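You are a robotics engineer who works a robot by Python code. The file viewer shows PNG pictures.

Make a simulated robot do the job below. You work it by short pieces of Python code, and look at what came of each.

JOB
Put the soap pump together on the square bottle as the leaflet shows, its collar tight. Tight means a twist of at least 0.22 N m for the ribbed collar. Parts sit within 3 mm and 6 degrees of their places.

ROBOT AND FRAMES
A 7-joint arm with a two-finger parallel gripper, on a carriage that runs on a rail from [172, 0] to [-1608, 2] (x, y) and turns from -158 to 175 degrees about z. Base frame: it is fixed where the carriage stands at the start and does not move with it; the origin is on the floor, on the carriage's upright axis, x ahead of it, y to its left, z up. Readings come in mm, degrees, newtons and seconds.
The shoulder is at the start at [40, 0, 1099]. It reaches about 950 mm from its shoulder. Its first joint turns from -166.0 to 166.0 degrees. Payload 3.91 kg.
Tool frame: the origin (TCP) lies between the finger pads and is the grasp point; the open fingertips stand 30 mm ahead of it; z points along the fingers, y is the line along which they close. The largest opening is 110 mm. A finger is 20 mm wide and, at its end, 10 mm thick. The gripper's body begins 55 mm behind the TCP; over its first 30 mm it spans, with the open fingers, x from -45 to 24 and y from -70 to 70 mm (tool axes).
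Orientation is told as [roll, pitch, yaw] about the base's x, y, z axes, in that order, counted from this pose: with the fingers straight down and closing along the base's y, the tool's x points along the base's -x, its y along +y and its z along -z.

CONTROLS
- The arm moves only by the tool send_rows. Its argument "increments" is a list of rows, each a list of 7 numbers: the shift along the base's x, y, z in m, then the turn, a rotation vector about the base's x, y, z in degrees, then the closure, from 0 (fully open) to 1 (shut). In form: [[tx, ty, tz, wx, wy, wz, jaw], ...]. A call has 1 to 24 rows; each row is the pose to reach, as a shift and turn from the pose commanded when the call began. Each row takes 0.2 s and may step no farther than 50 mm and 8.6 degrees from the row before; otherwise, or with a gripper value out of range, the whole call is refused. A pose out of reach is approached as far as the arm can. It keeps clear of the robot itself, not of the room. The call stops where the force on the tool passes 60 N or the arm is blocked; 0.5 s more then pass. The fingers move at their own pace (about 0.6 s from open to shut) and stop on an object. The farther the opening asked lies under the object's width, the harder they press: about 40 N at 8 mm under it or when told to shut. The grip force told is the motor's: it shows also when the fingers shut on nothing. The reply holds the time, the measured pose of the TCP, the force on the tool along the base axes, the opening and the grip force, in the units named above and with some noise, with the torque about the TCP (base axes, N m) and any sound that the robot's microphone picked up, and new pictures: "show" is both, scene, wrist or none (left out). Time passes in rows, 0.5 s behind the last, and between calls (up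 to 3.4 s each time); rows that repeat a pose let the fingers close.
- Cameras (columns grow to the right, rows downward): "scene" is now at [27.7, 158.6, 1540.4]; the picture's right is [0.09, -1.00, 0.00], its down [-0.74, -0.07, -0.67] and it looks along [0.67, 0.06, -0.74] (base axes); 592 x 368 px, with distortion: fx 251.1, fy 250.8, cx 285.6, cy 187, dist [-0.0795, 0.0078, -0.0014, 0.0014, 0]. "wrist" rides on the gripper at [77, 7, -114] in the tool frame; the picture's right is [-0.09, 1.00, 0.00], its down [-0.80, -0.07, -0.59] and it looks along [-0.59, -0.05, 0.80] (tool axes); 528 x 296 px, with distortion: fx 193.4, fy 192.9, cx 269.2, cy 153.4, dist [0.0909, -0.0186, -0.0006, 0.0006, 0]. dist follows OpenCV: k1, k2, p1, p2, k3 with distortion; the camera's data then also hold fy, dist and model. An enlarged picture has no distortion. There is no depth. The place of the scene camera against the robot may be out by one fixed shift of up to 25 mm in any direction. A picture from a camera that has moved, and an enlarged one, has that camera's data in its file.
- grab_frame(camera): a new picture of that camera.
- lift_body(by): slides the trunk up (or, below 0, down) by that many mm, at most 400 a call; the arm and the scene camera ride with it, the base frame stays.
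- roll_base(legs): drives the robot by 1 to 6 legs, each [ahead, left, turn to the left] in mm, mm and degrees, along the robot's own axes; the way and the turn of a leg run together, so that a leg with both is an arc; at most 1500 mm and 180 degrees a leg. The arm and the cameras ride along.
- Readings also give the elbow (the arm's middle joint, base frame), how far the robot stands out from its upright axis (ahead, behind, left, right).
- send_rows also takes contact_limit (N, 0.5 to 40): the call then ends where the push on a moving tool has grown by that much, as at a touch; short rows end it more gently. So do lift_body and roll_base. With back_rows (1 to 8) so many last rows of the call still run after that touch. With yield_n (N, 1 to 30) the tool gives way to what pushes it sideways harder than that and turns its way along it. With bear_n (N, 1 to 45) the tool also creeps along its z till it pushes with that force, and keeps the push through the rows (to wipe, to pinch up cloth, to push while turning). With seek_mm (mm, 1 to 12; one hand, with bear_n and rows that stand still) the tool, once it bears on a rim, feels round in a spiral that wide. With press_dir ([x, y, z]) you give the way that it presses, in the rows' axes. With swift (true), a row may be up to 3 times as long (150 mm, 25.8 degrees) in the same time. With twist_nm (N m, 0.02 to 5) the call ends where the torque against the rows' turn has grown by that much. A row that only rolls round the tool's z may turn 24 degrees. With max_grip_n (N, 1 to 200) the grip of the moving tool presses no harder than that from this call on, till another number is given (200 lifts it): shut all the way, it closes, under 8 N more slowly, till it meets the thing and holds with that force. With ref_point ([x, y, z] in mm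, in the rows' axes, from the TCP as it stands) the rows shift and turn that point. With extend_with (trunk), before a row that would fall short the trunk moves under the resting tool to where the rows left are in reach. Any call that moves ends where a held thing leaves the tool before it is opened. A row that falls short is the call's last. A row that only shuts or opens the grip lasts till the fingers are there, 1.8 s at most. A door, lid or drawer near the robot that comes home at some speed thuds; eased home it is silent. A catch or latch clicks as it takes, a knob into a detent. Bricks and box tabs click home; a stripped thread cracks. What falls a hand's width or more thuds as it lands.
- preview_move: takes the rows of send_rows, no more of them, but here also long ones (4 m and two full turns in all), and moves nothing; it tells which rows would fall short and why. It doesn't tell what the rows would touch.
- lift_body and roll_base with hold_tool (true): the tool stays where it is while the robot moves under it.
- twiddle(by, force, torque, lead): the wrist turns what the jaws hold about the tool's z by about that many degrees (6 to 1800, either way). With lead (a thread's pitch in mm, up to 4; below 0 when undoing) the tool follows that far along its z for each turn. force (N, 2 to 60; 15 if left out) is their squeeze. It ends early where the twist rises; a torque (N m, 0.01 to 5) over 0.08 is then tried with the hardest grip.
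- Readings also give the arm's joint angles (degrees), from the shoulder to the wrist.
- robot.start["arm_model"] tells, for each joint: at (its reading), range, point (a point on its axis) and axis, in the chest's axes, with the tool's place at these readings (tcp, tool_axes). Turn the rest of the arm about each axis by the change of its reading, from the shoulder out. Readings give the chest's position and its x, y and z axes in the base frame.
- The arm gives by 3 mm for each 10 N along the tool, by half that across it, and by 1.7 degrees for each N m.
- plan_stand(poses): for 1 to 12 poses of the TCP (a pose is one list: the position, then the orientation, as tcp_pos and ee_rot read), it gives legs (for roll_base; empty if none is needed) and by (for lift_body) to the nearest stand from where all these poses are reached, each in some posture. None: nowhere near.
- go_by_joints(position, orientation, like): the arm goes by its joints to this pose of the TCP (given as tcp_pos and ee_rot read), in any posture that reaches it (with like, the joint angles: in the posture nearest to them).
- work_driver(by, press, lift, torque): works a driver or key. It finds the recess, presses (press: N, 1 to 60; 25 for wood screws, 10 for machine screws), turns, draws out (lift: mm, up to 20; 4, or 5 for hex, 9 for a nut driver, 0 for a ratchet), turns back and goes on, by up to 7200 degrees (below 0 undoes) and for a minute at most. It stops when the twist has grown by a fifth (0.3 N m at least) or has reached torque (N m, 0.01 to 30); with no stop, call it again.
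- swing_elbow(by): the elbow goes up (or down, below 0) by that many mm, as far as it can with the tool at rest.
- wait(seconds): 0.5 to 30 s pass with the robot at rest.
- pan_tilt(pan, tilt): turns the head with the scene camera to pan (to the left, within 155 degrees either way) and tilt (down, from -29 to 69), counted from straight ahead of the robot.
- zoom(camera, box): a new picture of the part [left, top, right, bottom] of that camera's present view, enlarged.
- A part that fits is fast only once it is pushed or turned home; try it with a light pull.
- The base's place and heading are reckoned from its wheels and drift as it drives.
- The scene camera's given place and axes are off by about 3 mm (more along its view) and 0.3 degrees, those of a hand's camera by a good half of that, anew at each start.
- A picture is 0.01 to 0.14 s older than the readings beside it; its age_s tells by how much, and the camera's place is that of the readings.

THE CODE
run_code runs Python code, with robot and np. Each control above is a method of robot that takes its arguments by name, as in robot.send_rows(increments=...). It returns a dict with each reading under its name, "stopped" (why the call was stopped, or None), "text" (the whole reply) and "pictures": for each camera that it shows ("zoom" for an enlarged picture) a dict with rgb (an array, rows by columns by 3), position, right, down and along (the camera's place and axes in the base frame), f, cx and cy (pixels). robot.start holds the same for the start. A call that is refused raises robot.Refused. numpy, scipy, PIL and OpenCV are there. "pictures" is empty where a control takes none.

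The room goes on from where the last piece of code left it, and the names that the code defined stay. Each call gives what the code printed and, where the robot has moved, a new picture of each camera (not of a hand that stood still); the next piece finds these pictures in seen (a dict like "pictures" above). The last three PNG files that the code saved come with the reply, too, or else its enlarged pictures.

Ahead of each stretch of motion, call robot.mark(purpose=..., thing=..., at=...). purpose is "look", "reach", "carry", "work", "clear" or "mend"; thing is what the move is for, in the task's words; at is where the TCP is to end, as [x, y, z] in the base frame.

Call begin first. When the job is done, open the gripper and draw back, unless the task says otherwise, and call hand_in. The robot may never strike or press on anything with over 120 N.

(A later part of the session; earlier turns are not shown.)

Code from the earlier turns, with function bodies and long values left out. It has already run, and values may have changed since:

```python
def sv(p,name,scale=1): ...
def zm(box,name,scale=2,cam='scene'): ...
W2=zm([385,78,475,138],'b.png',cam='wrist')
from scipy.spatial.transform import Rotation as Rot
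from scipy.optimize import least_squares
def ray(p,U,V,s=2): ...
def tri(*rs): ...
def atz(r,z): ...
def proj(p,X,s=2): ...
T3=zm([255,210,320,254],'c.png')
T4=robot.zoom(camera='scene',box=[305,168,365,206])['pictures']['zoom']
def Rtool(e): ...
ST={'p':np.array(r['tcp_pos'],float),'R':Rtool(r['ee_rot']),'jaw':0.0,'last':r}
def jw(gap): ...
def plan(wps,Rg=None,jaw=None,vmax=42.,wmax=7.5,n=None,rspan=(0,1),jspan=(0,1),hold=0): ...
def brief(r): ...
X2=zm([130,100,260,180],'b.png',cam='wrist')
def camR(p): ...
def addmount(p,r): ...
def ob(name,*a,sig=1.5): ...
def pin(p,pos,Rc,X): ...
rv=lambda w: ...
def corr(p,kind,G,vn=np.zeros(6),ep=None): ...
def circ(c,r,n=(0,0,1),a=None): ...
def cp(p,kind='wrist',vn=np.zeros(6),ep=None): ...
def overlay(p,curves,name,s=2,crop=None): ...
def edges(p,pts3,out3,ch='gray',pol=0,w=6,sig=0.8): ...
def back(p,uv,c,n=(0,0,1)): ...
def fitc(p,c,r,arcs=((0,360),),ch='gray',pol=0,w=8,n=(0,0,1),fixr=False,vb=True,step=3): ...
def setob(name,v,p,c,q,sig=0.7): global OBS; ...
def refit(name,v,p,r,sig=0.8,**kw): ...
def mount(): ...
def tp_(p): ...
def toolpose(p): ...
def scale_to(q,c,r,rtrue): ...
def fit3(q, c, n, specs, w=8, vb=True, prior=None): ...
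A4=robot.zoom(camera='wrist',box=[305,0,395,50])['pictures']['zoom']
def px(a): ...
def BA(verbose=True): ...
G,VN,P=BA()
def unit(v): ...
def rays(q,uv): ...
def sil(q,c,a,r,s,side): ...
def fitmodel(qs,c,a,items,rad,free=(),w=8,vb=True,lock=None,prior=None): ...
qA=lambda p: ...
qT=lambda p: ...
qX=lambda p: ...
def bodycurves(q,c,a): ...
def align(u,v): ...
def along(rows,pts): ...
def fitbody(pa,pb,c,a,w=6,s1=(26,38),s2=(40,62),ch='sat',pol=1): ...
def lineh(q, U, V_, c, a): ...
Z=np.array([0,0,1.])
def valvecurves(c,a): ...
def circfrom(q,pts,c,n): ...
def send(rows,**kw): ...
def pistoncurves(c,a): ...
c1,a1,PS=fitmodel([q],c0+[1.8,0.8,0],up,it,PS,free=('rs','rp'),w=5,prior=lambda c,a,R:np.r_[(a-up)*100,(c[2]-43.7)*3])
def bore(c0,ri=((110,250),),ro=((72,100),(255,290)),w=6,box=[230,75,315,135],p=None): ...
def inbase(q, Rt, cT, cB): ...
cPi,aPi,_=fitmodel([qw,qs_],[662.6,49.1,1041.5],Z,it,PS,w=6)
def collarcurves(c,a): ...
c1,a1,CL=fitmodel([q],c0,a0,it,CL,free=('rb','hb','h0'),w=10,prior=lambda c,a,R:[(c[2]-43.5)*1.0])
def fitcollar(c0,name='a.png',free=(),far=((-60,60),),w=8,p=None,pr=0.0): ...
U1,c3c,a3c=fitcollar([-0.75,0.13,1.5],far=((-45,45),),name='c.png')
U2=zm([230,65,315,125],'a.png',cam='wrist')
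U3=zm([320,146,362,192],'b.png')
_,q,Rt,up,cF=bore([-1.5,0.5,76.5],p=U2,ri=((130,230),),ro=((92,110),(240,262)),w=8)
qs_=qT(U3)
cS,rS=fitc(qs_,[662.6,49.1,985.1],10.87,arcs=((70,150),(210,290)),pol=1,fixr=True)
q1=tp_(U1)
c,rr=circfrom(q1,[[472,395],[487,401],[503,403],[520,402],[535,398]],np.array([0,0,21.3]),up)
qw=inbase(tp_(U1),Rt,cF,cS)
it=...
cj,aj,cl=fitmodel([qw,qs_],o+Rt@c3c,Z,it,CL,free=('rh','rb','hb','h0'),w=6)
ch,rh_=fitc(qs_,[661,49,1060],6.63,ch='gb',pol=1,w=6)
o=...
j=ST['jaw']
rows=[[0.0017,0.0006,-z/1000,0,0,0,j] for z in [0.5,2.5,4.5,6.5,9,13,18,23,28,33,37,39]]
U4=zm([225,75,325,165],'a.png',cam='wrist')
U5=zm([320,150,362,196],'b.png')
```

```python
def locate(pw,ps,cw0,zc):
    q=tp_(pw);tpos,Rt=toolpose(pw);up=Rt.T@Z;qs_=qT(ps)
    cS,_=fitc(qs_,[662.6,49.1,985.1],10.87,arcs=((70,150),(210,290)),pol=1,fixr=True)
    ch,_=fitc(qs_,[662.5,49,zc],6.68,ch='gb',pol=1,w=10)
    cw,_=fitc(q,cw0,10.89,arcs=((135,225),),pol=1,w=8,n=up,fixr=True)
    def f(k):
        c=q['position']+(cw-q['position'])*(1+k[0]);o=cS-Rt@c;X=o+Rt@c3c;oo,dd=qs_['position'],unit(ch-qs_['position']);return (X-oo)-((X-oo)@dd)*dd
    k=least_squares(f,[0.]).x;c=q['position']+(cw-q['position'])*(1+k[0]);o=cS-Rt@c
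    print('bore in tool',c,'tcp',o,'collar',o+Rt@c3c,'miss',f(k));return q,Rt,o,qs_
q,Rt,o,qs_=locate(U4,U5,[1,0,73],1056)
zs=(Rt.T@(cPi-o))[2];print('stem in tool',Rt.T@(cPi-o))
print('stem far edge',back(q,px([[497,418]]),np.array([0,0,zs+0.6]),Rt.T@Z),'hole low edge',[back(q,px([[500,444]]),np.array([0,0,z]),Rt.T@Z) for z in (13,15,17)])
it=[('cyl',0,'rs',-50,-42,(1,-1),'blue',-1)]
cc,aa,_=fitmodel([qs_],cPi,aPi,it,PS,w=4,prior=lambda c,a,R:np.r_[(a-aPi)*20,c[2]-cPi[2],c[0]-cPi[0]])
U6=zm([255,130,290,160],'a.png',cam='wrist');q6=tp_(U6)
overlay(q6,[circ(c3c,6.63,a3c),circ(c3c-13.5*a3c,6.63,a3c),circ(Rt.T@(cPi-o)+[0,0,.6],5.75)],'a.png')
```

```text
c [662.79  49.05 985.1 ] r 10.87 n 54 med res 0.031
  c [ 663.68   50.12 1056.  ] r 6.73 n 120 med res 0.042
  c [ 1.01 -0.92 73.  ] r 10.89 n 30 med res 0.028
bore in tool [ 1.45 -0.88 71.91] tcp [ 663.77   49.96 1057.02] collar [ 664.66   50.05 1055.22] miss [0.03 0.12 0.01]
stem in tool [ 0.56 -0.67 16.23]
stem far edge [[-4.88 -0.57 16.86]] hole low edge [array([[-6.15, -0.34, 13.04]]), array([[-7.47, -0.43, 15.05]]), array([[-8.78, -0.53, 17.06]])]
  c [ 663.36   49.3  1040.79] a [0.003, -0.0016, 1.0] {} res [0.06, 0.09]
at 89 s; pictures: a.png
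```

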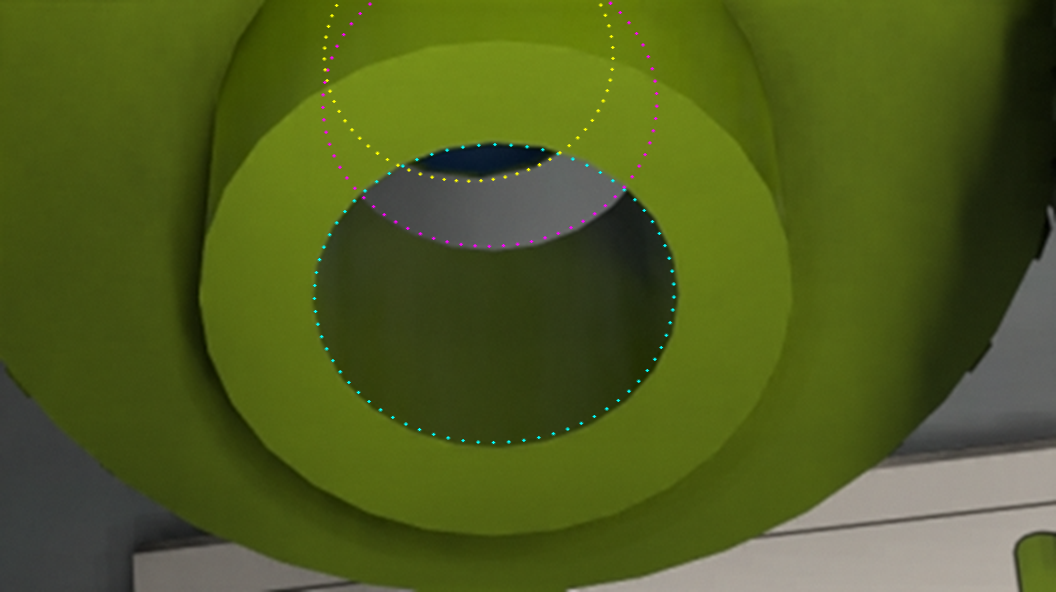

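```python
j=ST['jaw']
zs=[0,1,2.5,5,9,14,19,24,29,32.5,34.5]
rows=[[(-1.6-0.7*np.clip((z-5)/15,0,1))/1000,(-0.8-0.4*np.clip((z-5)/15,0,1))/1000,-z/1000,0,0,0,j] for z in zs]
r=send(rows,contact_limit=3)
U4=zm([225,75,325,165],'a.png',cam='wrist');U5=zm([320,150,362,196],'b.png')
```

```text
{'stopped': "stopped in row 4: the force on the tool changed by as much as was asked; the commanded pose now lies on the row's line, as far along as the tool got", 'time_s': 90.5, 'tcp_pos': [662.0, 48.6, 1056.9], 'ee_rot': [0.2, -0.3, -0.1], 'force': [0.0, 0.3, 1.5], 'ft_torque': [-0.02, -0.01, 0.03], 'finger_gap': 44.4, 'grip_force': 24.0, 'joint angles': [4.5, 11.2, 11.9, 101.6, -2.4, 67.1, 8.4], 'elbow': [317.9, -2.3, 1362.5]}
["joints allow a turn about the tool's z of: [170.0, -230.0]", "stopped in row 4: the force on the tool changed by as much as was asked; the commanded pose now lies on the row's line, as far along as the tool got"]
cmd [ 662.3    48.6  1056.91]
at 90 s; pictures: scene, wrist, a.png, b.png
```

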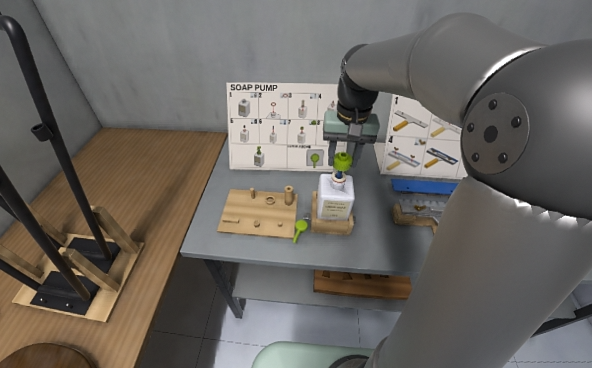

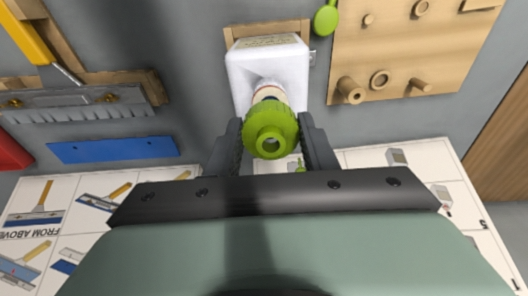

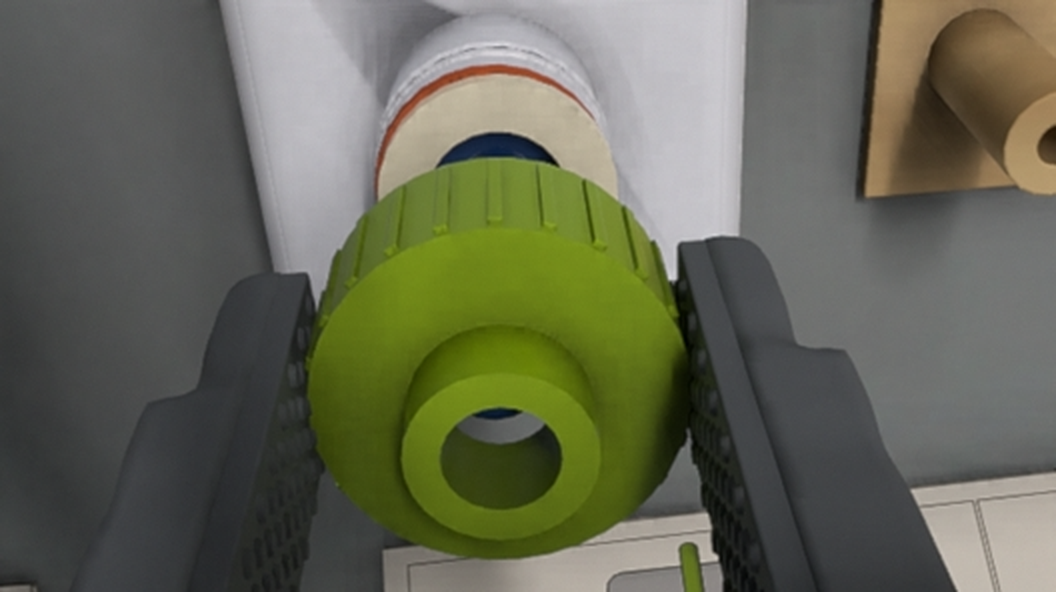

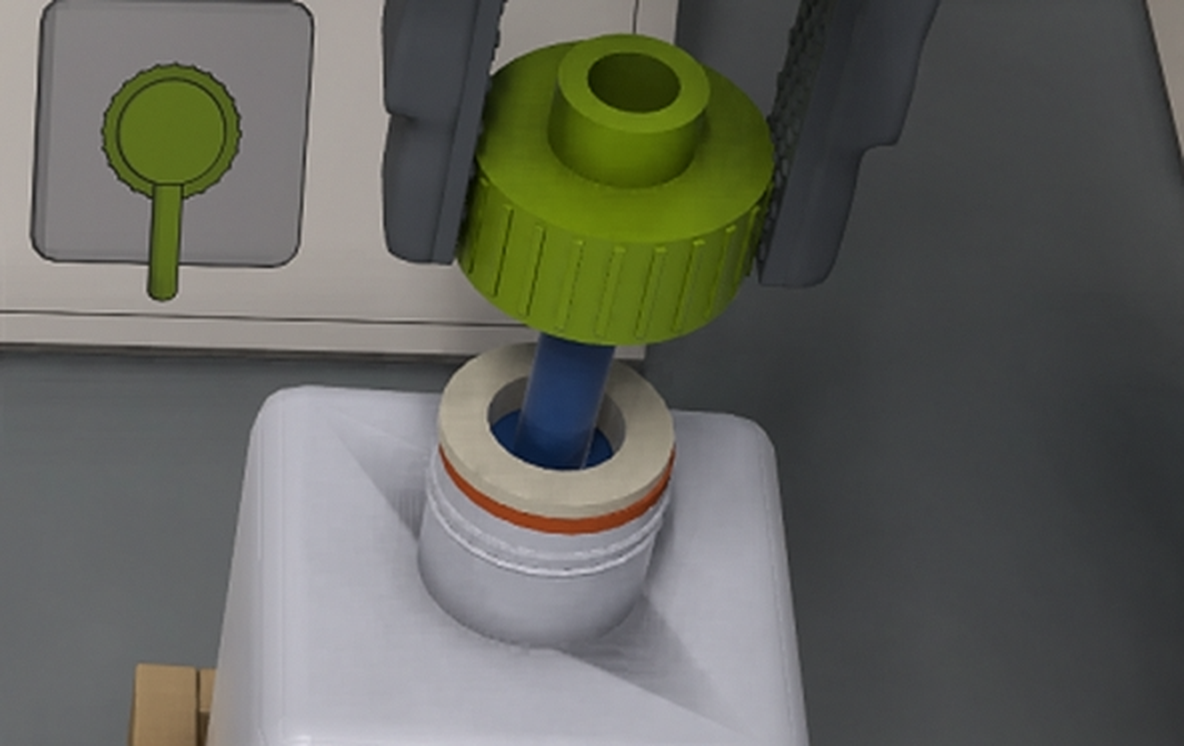

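```python
robot.mark(purpose='mend',thing='ribbed collar caught on the stem top',at=[662.3,48.6,1060])
r=send([[0,0,0.0028,0,0,0,ST['jaw']]])
U4=robot.zoom(camera='wrist',box=[225,75,325,165])['pictures']['zoom'];U5=zm([320,150,362,196],'b.png')
q,Rt,o,qs_=locate(U4,U5,[-0.5,0.3,75],1058)
zs=(Rt.T@(cPi-o))[2];print('stem in tool if upright',Rt.T@(cPi-o))
U6=zm([255,130,290,160],'a.png',cam='wrist');q6=tp_(U6)
overlay(q6,[circ(c3c,6.63,a3c),circ(c3c-13.3*a3c,6.63,a3c),circ(Rt.T@(cPi-o)+[0,0,.6],5.75)],'a.png')
cc,aa,_=fitmodel([qs_],cPi,aPi,[('cyl',0,'rs',-50,-42,(1,-1),'blue',-1)],PS,w=4,prior=lambda c,a,R:np.r_[(a-aPi)*20,c[2]-cPi[2],c[0]-cPi[0]])
```

```text
{'stopped': None, 'time_s': 91.1, 'tcp_pos': [663.0, 49.6, 1059.1], 'ee_rot': [0.2, -0.3, -0.1], 'force': [0.2, 0.4, -0.3], 'ft_torque': [0.01, 0.02, 0.0], 'finger_gap': 44.4, 'grip_force': 23.8, 'joint angles': [4.5, 11.2, 11.9, 101.1, -2.4, 67.5, 8.4], 'elbow': [317.9, -2.3, 1362.5]}
["joints allow a turn about the tool's z of: [170.0, -230.0]"]
cmd [ 662.3    48.6  1059.71]
  c [662.75  48.93 985.1 ] r 10.87 n 54 med res 0.034
  c [ 663.63   48.85 1058.  ] r 6.74 n 120 med res 0.043
  c [ 0.62  0.14 74.99] r 10.89 n 30 med res 0.028
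bore in tool [ 0.89  0.16 74.33] tcp [ 663.17   48.63 1059.43] collar [ 664.06   48.73 1057.63] miss [-0.01 -0.03 -0.  ]
stem in tool if upright [-0.03  0.61 18.64]
  c [ 663.36   48.88 1040.79] a [-0.0059, -0.0055, 1.0] {} res [0.09, 0.09]
at 91 s; pictures: scene, wrist, b.png, a.png
```

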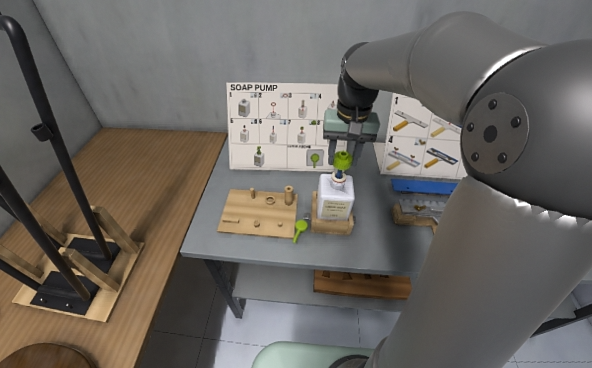

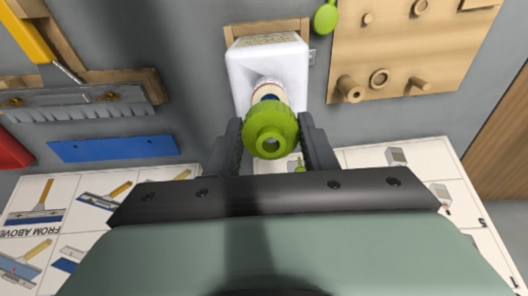

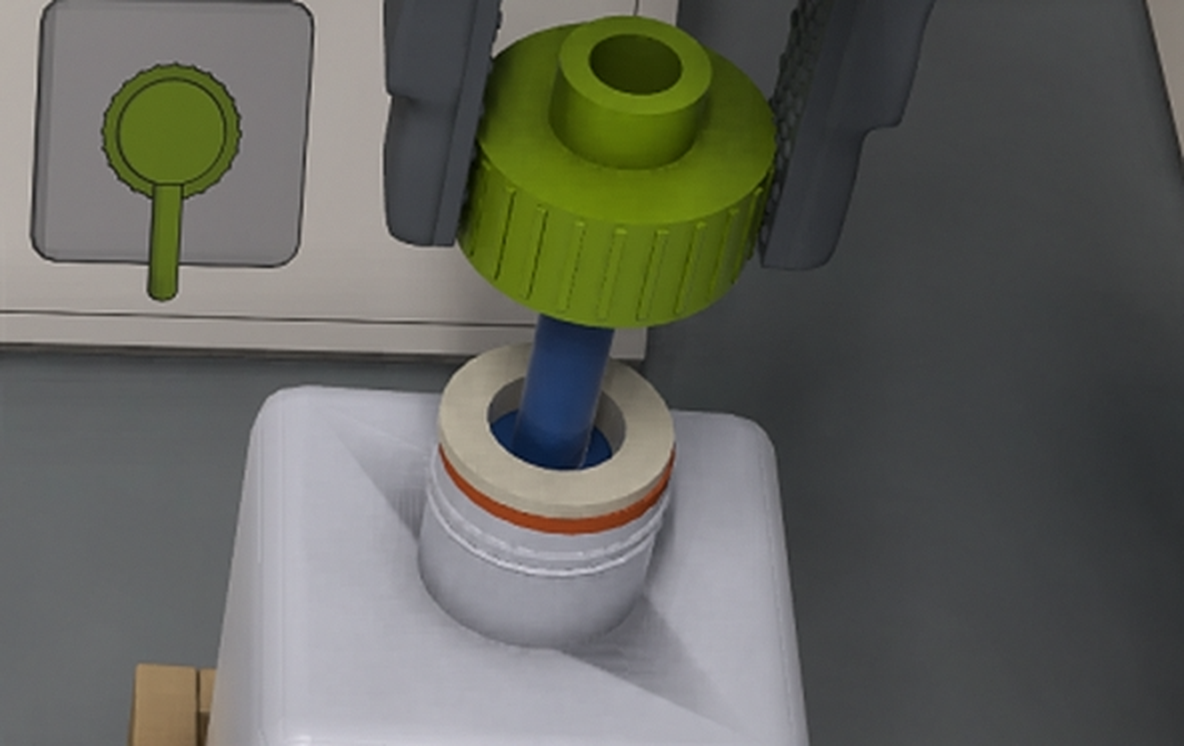

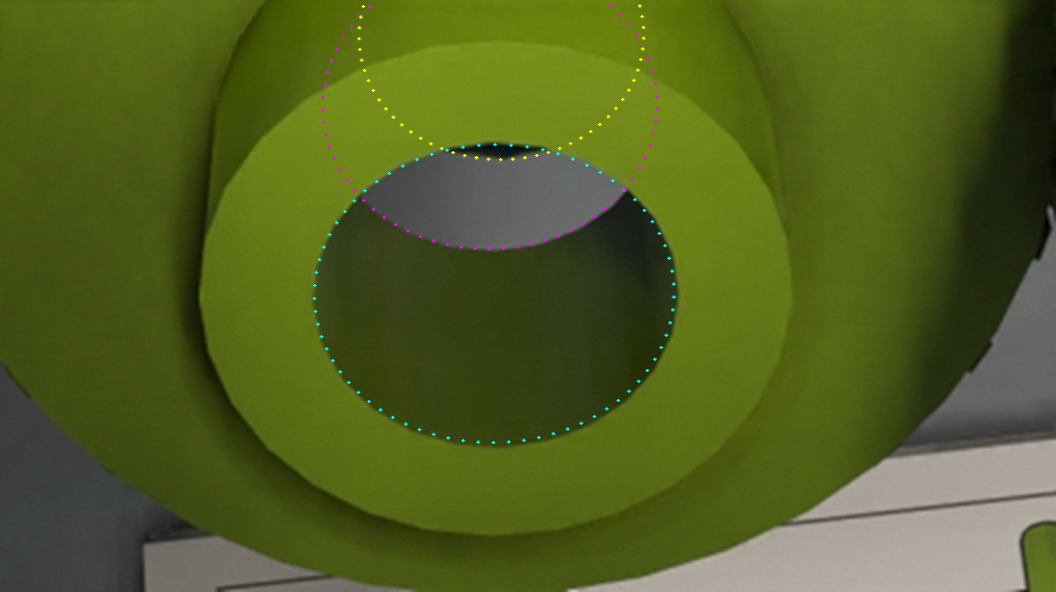

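```python
robot.mark(purpose='carry',thing='ribbed collar over the stem onto the neck',at=[661.5,48.4,1008])
zs=[1,2.5,4,6,9,13,18,23,28,32.5,35.5,37]
rows=[[(-0.5-0.3*np.clip((z-9)/15,0,1))/1000,(0.1-0.4*np.clip((z-9)/15,0,1))/1000,-z/1000,0,0,0,j] for z in zs]
r=send(rows,contact_limit=3)
U4=zm([225,75,325,175],'a.png',cam='wrist');U5=zm([320,150,362,196],'b.png')
```

```text
{'stopped': None, 'time_s': 94.0, 'tcp_pos': [660.9, 49.0, 1023.6], 'ee_rot': [0.2, -0.3, -0.1], 'force': [0.3, -0.5, 0.3], 'ft_torque': [-0.04, 0.0, 0.04], 'finger_gap': 44.4, 'grip_force': 23.4, 'joint angles': [4.2, 12.8, 11.7, 105.3, -2.9, 61.9, 8.8], 'elbow': [326.0, 0.9, 1359.6]}
["joints allow a turn about the tool's z of: [170.0, -190.0]"]
cmd [ 661.5    48.3  1022.71]
at 94 s; pictures: scene, wrist, a.png, b.png
```

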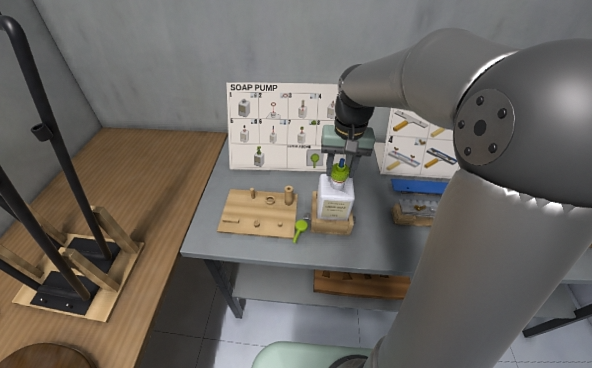

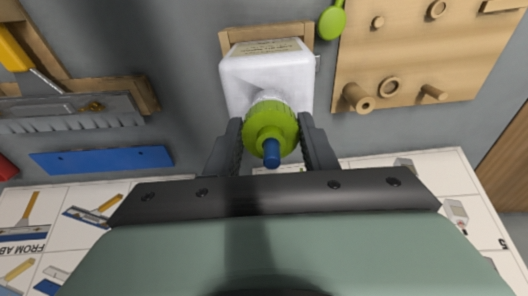

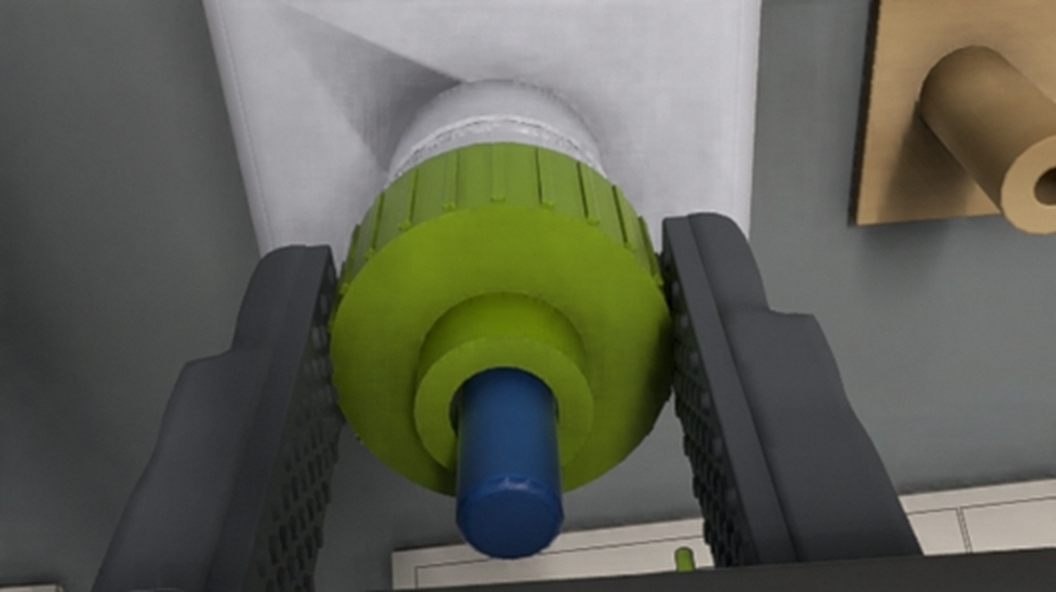

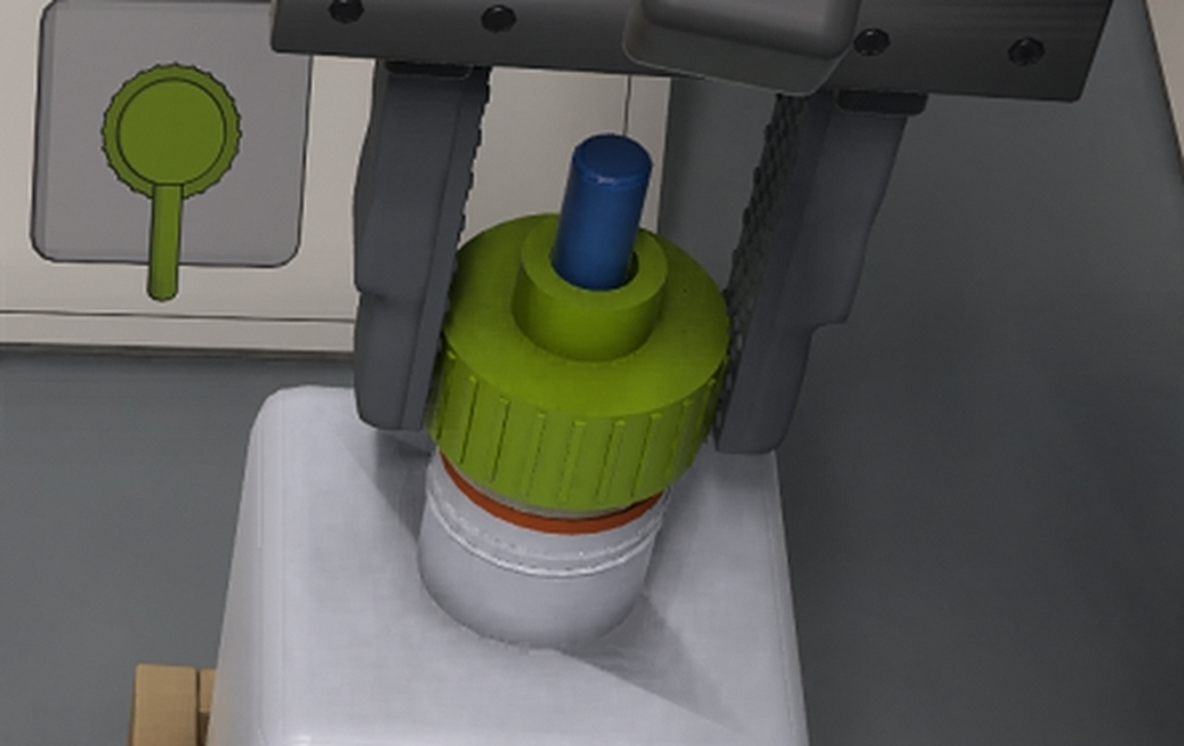

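```python
zs=[1.5,3.5,5.5,7.5,9.5,11.5,13,14.5,16,17.5,19,20.5,22,23.5]
rows=[[0,0,-z/1000,0,0,0,j] for z in zs]
r=send(rows,contact_limit=4)
U4=zm([225,75,325,175],'a.png',cam='wrist');U5=zm([320,150,362,196],'b.png')
qs_=qT(U5)
def collar_scene(qs_,z,name='c.png',c0=(662.3,48.8)):
    it=[('circ',0,'rb','h0',((115,245),),'gb',-1),('cyl',0,'rboss',-9,-1,(1,-1),'gb',0),('circ',0,'rboss',0,((100,260),),'gb',0)]
    c,a,_=fitmodel([qs_],[*c0,z],Z,it,CL,w=8,prior=lambda c,a,R:np.r_[(a-Z)*100,(c[0]-c0[0])*3]);overlay(qs_,collarcurves(c,a),name);return c
CL.update(rboss=10.9)
c=collar_scene(qs_,r['tcp_pos'][2]-1.8)
```

```text
{'stopped': "stopped in row 11: the force on the tool changed by as much as was asked; the commanded pose now lies on the row's line, as far along as the tool got", 'time_s': 96.8, 'tcp_pos': [661.6, 49.3, 1006.8], 'ee_rot': [0.3, -0.3, -0.1], 'force': [0.5, -0.4, 0.2], 'ft_torque': [0.06, 0.02, 0.0], 'finger_gap': 44.4, 'grip_force': 23.6, 'joint angles': [4.1, 13.9, 11.6, 106.6, -3.1, 59.5, 8.9], 'elbow': [333.1, 1.4, 1360.8]}
["joints allow a turn about the tool's z of: [170.0, -190.0]", "stopped in row 11: the force on the tool changed by as much as was asked; the commanded pose now lies on the row's line, as far along as the tool got"]
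cmd [ 661.5    48.3  1006.82]
  c [ 662.3    48.78 1005.35] a [0.0322, -0.0055, 0.9995] {} res [0.09, 0.45, 0.06, 0.1]
at 97 s; pictures: scene, wrist, a.png, b.png, c.png
```

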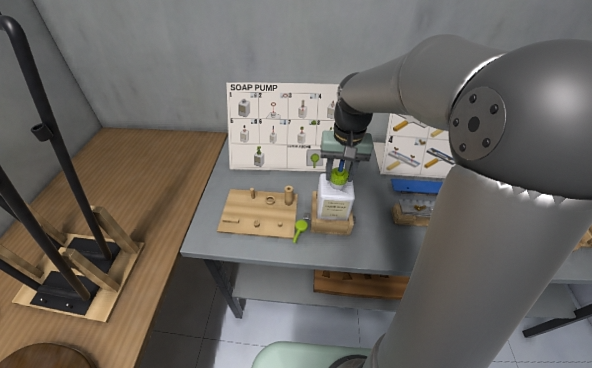

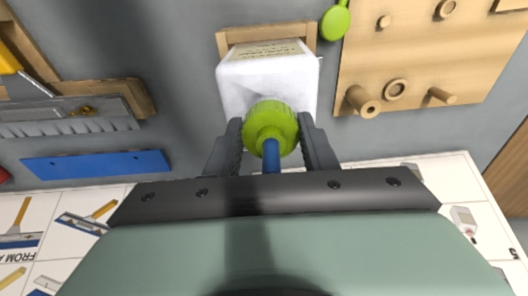

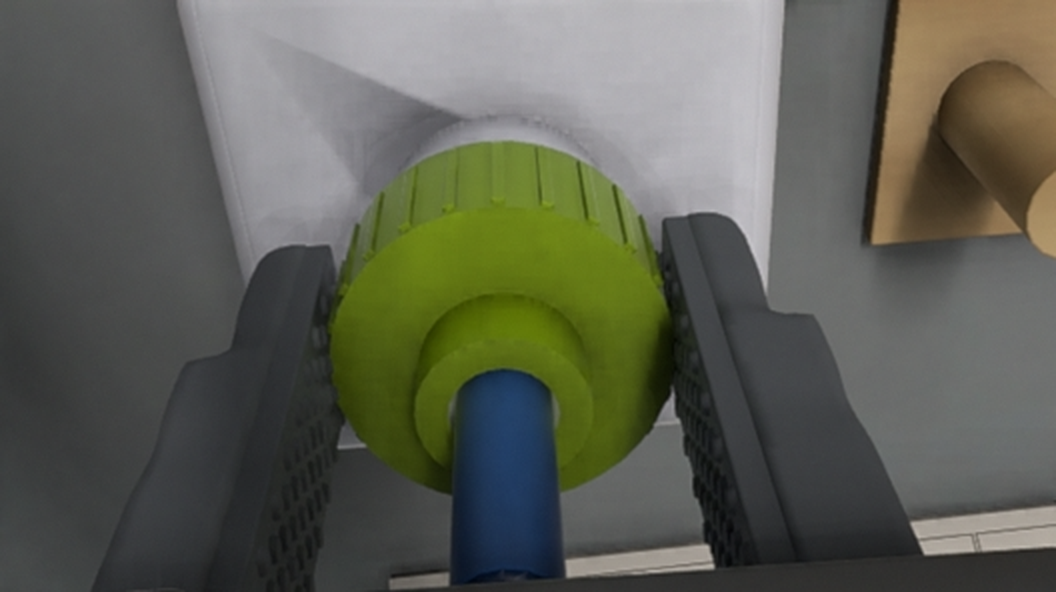

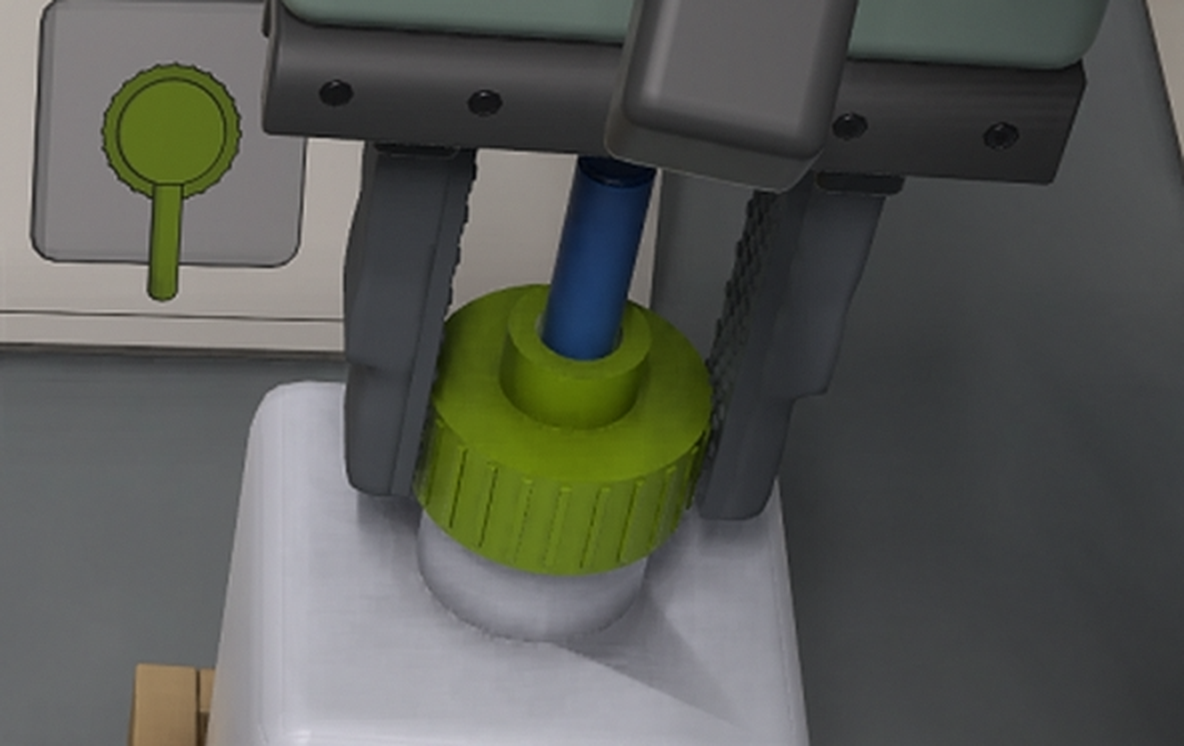

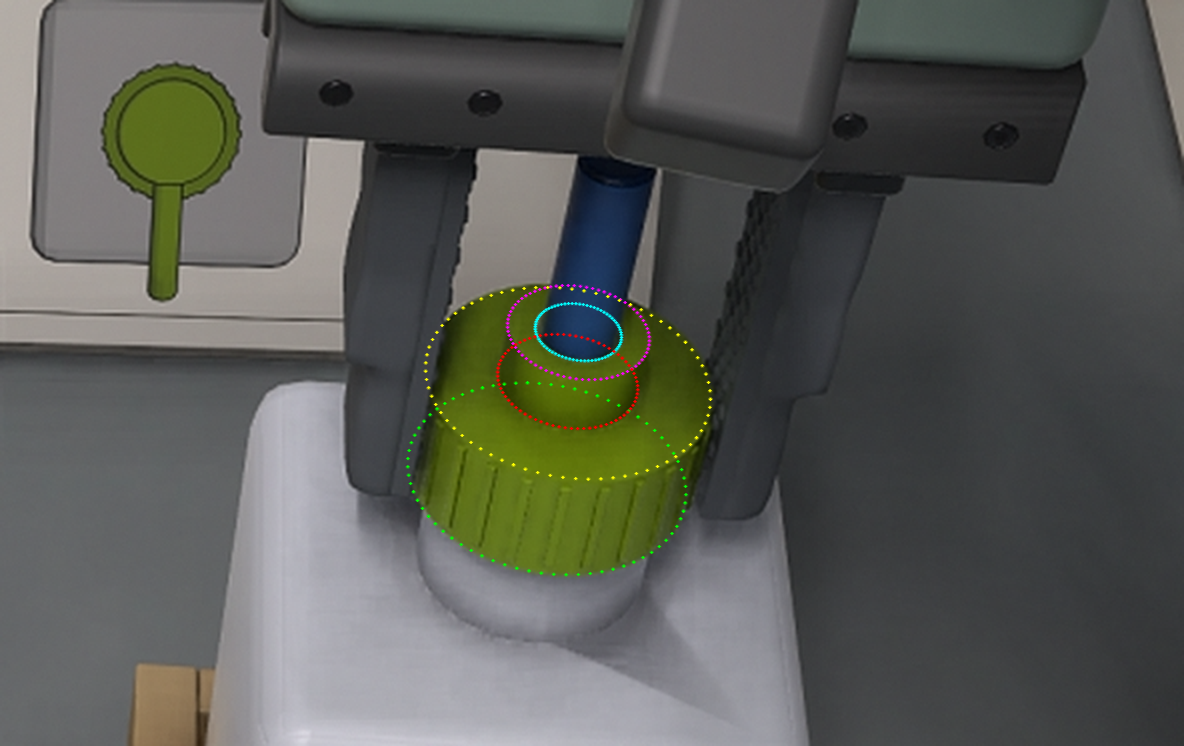

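```python
robot.mark(purpose='work',thing='ribbed collar',at=[661.5,48.5,1000])
r=robot.twiddle(by=900,force=20,torque=0.30,lead=4)
print(r['text'])
U5=zm([320,150,362,196],'b.png');U4=zm([225,75,325,175],'a.png',cam='wrist')
```

```text
time_s: 141.0
tcp_pos: [661.0, 49.2, 1000.9]
ee_rot: [0.6, -0.3, 43.8]
force: [-0.2, -0.7, 0.5]
mean force: [-0.18, 0.23, 0.06]
ft_torque: [-0.02, -0.02, 0.01]
finger_gap: 66.3
grip_force: 0.1
joint angles: [4.4, 14.4, 11.7, 106.6, -2.7, 59.5, -35.2]
elbow: [337.4, -1.4, 1359.6]
trunk travel left (down, up): [-445.0, 145.0]
robot x, y, heading: [167.6, -1.9, 0.3]
stands out: [552.0, 1985.0, 248.0, 209.0]
chest position: [167.1, -0.1, 1000.1]
chest axes: [[1.0, 0.0033, 0.0], [-0.0033, 1.0, 0.0], [0.0, 0.0, 1.0]]
head pan, tilt: [5.1, 48.0]
fingers rolled: 539.0
strokes: 6
stopped: the twist at the wrist rose to the torque asked for
at 141 s; pictures: scene, wrist, b.png, a.png
```

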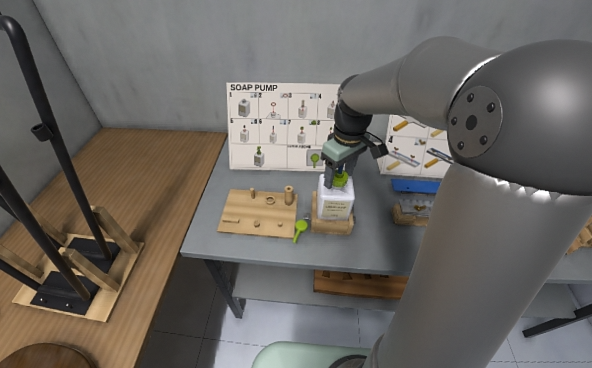

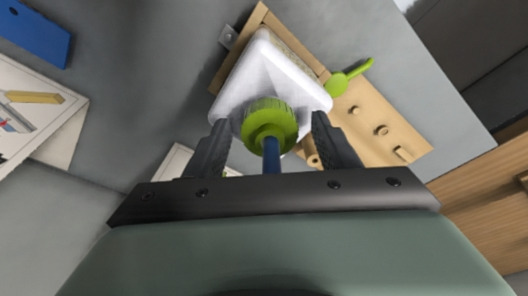

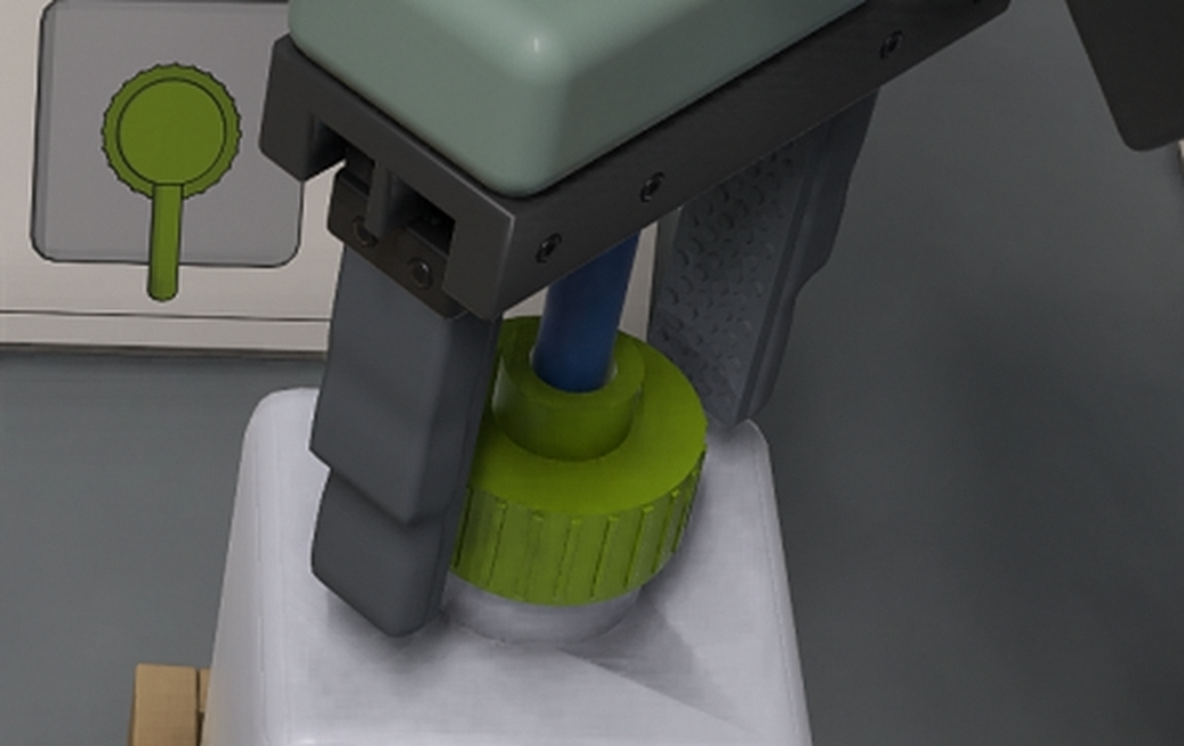

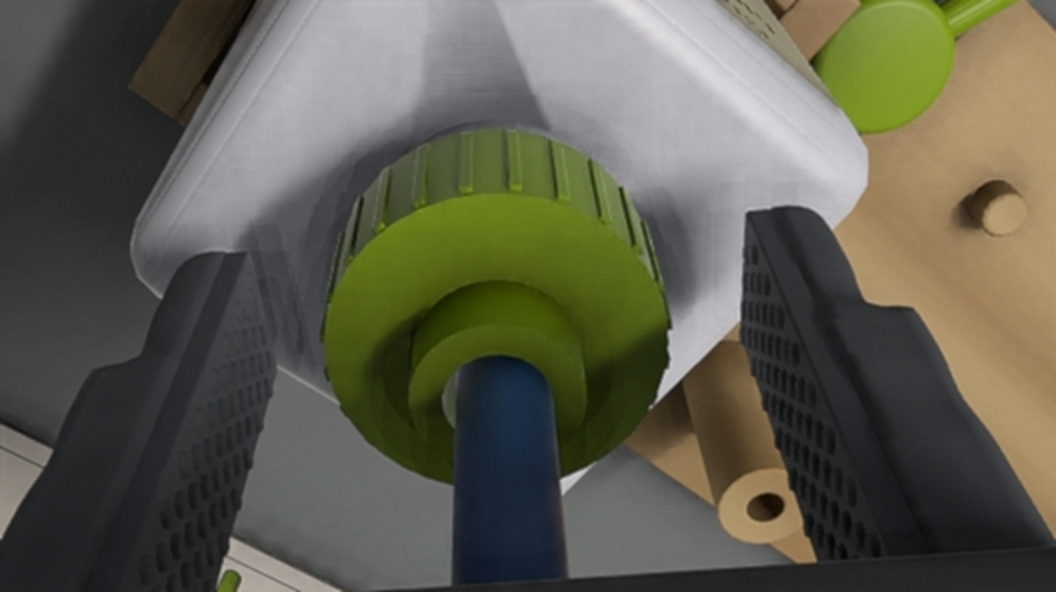

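```python
ST['p']=np.array([661.3,48.6,1000.8]);ST['R']=Rtool([0.3,0,43.9]);ST['jaw']=jw(66.3)
q=tp_(U4);tpos,Rt=toolpose(U4);up=Rt.T@Z
it=[('circ',0,'rb','hb',((-75,-25),(25,75)),'gb',-1),('circ',0,'rb','h0',((135,225),),'gb',-1),('circ',0,'rh',0,((150,210),),'gb',1),('circ',0,'rboss',0,((110,250),),'gray',0)]
ct,at,_=fitmodel([q],[0.5,-0.6,2],up,it,CL,w=6);print('axis in base',Rt@at,'pos',tpos+Rt@ct)
overlay(q,collarcurves(ct,at),'a.png')
qs_=qT(U5)
for x0 in (661.5,662.1,662.7): c=collar_scene(qs_,999,c0=(x0,49.3))
# head
HD={'r':17.8}
qs=[qT(T3),qA(A4),qX(X2),cp(W2,'wrist',VN['W'],0)]
X,e=tri(ray(qs[0],828,245),ray(qs[1],325,283),ray(qs[3],340,440));print('head top',X,e)
HT=X
overlay(qs[0],[circ(X,16),circ(X-[0,0,2.5],17.8),circ(X-[0,0,10],17.8),circ([X[0],X[1],800],9)],'b.png')
```

```text
c [-0.24 -0.58  3.84] a [-0.0213, 0.0098, -0.9997] {} res [0.03, 0.1, 0.06, 0.03, 0.03]
axis in base [0.01 0.01 1.  ] pos [ 660.35   48.09 1000.09]
  c [661.48  49.62 999.28] a [0.0523, -0.0006, 0.9986] {} res [0.2, 0.18, 0.33, 0.41]
  c [ 662.08   49.9  1000.13] a [0.1924, -0.0004, 0.9813] {} res [0.4, 0.24, 0.1, 0.23]
  c [662.67  49.8  999.77] a [0.217, -0.0011, 0.9762] {} res [0.5, 0.24, 0.13, 0.29]
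head top [610.48 134.9  827.7 ] [0.7  0.3  0.95]
at 141 s; pictures: a.png, c.png, b.png
```

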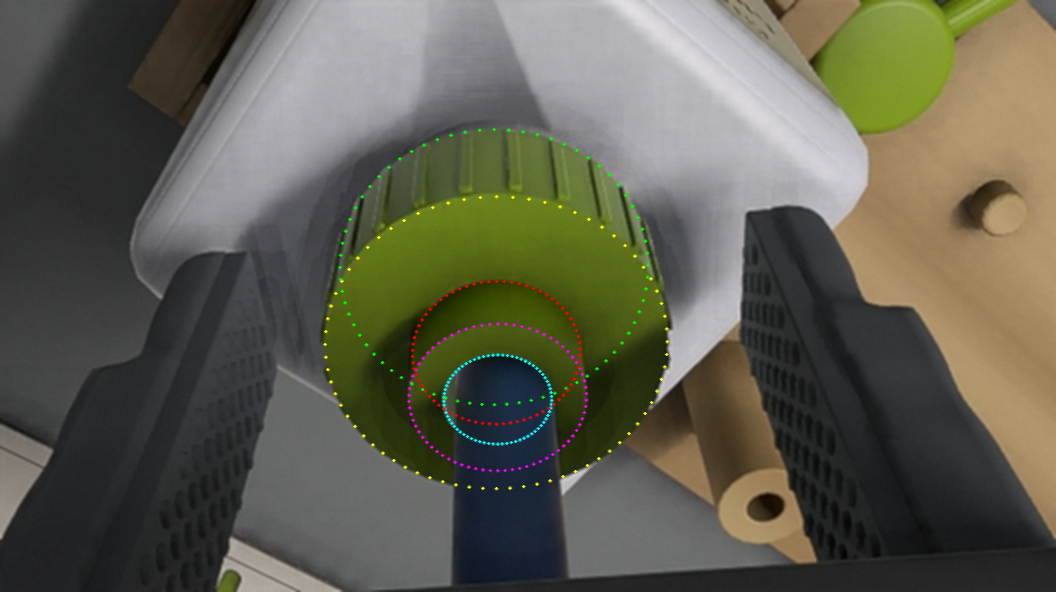

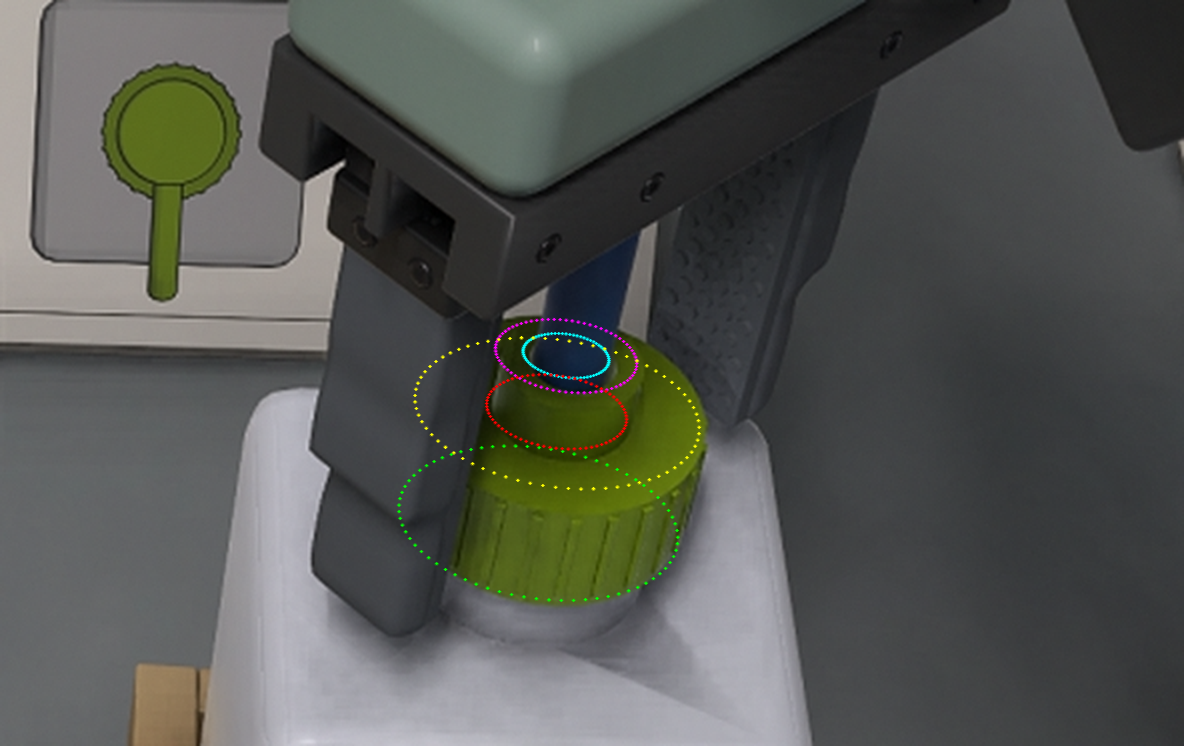

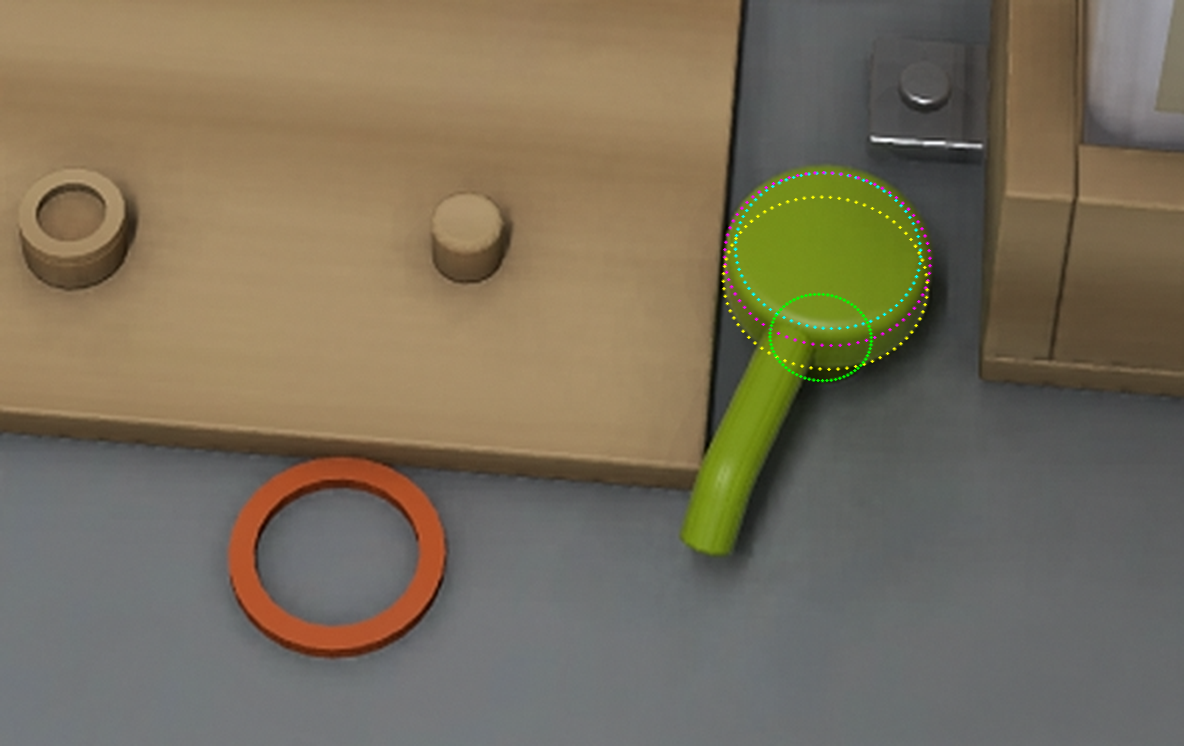

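```python
def Rlean(psi,al):
    psi,al=np.radians([psi,al]);L=np.array([-np.cos(psi),-np.sin(psi),0]);tz=-np.cos(al)*Z-np.sin(al)*L;tx=np.cos(al)*L-np.sin(al)*Z
    return np.stack([tx,np.cross(tz,tx),tz],1)
print('spout',atz(ray(qT(T3),789,335),826),atz(ray(qT(T3),725,462),826),atz(ray(qX(X2),487,305),826),atz(ray(qX(X2),490,130),826))
print('holder top edge',atz(ray(qT(T3),1007,195),856.6),atz(ray(qT(T3),1016,5),856.6),atz(ray(qT(T4),158,449),856.6),atz(ray(qT(T3),1184,205),856.6))
Rhd=Rlean(-50,15);DC=np.array([610.5,135,823.])
pgr=DC-Rhd@[0,0,22];phv=DC-Rhd@[0,0,58]
def clearance(p,R,gap):
    g=lambda *a:np.stack(np.meshgrid(*a),-1).reshape(-1,3)
    body=g(np.linspace(-45,24,15),np.linspace(-70,70,29),np.linspace(-85,-55,4));back_=g(np.linspace(-50,50,15),np.linspace(-70,70,29),np.linspace(-150,-90,5))
    fing=np.concatenate([g([-10,0,10],s*np.array([gap/2,gap/2+t]),[z]) for s in(1,-1) for z,t in((30,10),(20,11),(15,16),(0,18),(-15,19),(-30,19),(-50,19))])
    def box(X,lo,hi): return np.linalg.norm(np.maximum(0,np.maximum(np.array(lo)-X,X-np.array(hi))),axis=1).min()
    out=[]
    for S_ in (body,back_,fing):
        X=p+S_@R.T;out.append([round(min(box(X,[615,4,800],[708,95,954]),box(X,[639,26,950],[685,72,1000]),box(X,[655,42,1000],[669,56,1042]))),round(box(X,[603,-12,800],[722,109,857]))])
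    return out
print('grasp',pgr,clearance(pgr,Rhd,46))
rows=plan([ST['p']+[0,0,150],ST['p']+[0,0,190],phv-Rhd[:,2]*300,phv-Rhd[:,2]*120,phv],Rg=Rhd,jaw=jw(46),n=23,rspan=(0.05,0.75),jspan=(0.5,0.9))
for w in rows:
    Rr=Rot.from_rotvec(w[3:6],degrees=True).as_matrix()@ST['R'];p=ST['p']+np.array(w[:3])*1000;print(p.round(),round(np.linalg.norm(w[3:6])),clearance(p,Rr,110*(1-w[6])))
print(robot.preview_move(increments=rows)['text'])
```

```text
spout [593.57 140.52 826.  ] [567.82 149.73 826.  ] [592.9  142.02 826.  ] [565.01 151.89 826.  ]
holder top edge [604.53 106.03 856.6 ] [644.25 105.36 856.6 ] [719.59 106.32 856.6 ] [605.28  76.7  856.6 ]
grasp [606.84 139.36 844.25] [[10, 48], [14, 83], [22, 3]]
[ 661.   49. 1003.] 0 [[16, 201], [51, 236], [1, 116]]
[ 661.   49. 1010.] 1 [[23, 208], [58, 243], [1, 123]]
[ 661.   49. 1022.] 3 [[35, 220], [70, 255], [2, 135]]
[ 661.   49. 1039.] 8 [[52, 236], [87, 271], [9, 151]]
[ 661.   50. 1060.] 14 [[73, 256], [108, 291], [23, 172]]
[ 659.   52. 1086.] 22 [[99, 280], [134, 315], [26, 197]]
[ 654.   58. 1112.] 30 [[125, 305], [160, 339], [45, 223]]
[ 645.   72. 1134.] 38 [[148, 327], [183, 360], [64, 244]]
[ 631.   93. 1142.] 46 [[160, 336], [195, 369], [75, 253]]
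[ 616.  114. 1135.] 54 [[157, 330], [192, 363], [76, 248]]
[ 604.  132. 1118.] 62 [[146, 315], [180, 349], [77, 232]]
[ 595.  146. 1096.] 69 [[133, 295], [166, 330], [82, 211]]
[ 590.  155. 1071.] 77 [[121, 273], [151, 308], [83, 188]]
[ 587.  160. 1044.] 85 [[111, 248], [137, 283], [79, 163]]
[ 586.  163. 1017.] 90 [[102, 223], [124, 258], [63, 138]]
[587. 162. 990.] 93 [[91, 196], [111, 231], [53, 112]]
[589. 160. 963.] 95 [[76, 170], [98, 205], [50, 85]]
[592. 157. 937.] 95 [[58, 144], [80, 179], [45, 60]]
[595. 154. 916.] 95 [[39, 122], [68, 157], [41, 39]]
[597. 151. 900.] 95 [[27, 106], [54, 141], [37, 24]]
[599. 148. 888.] 95 [[22, 94], [43, 129], [34, 16]]
[600. 147. 881.] 95 [[20, 87], [36, 121], [32, 13]]
[601. 146. 879.] 95 [[19, 84], [34, 119], [31, 13]]
every row is in reach
at 141 s; pictures: scene, wrist
```

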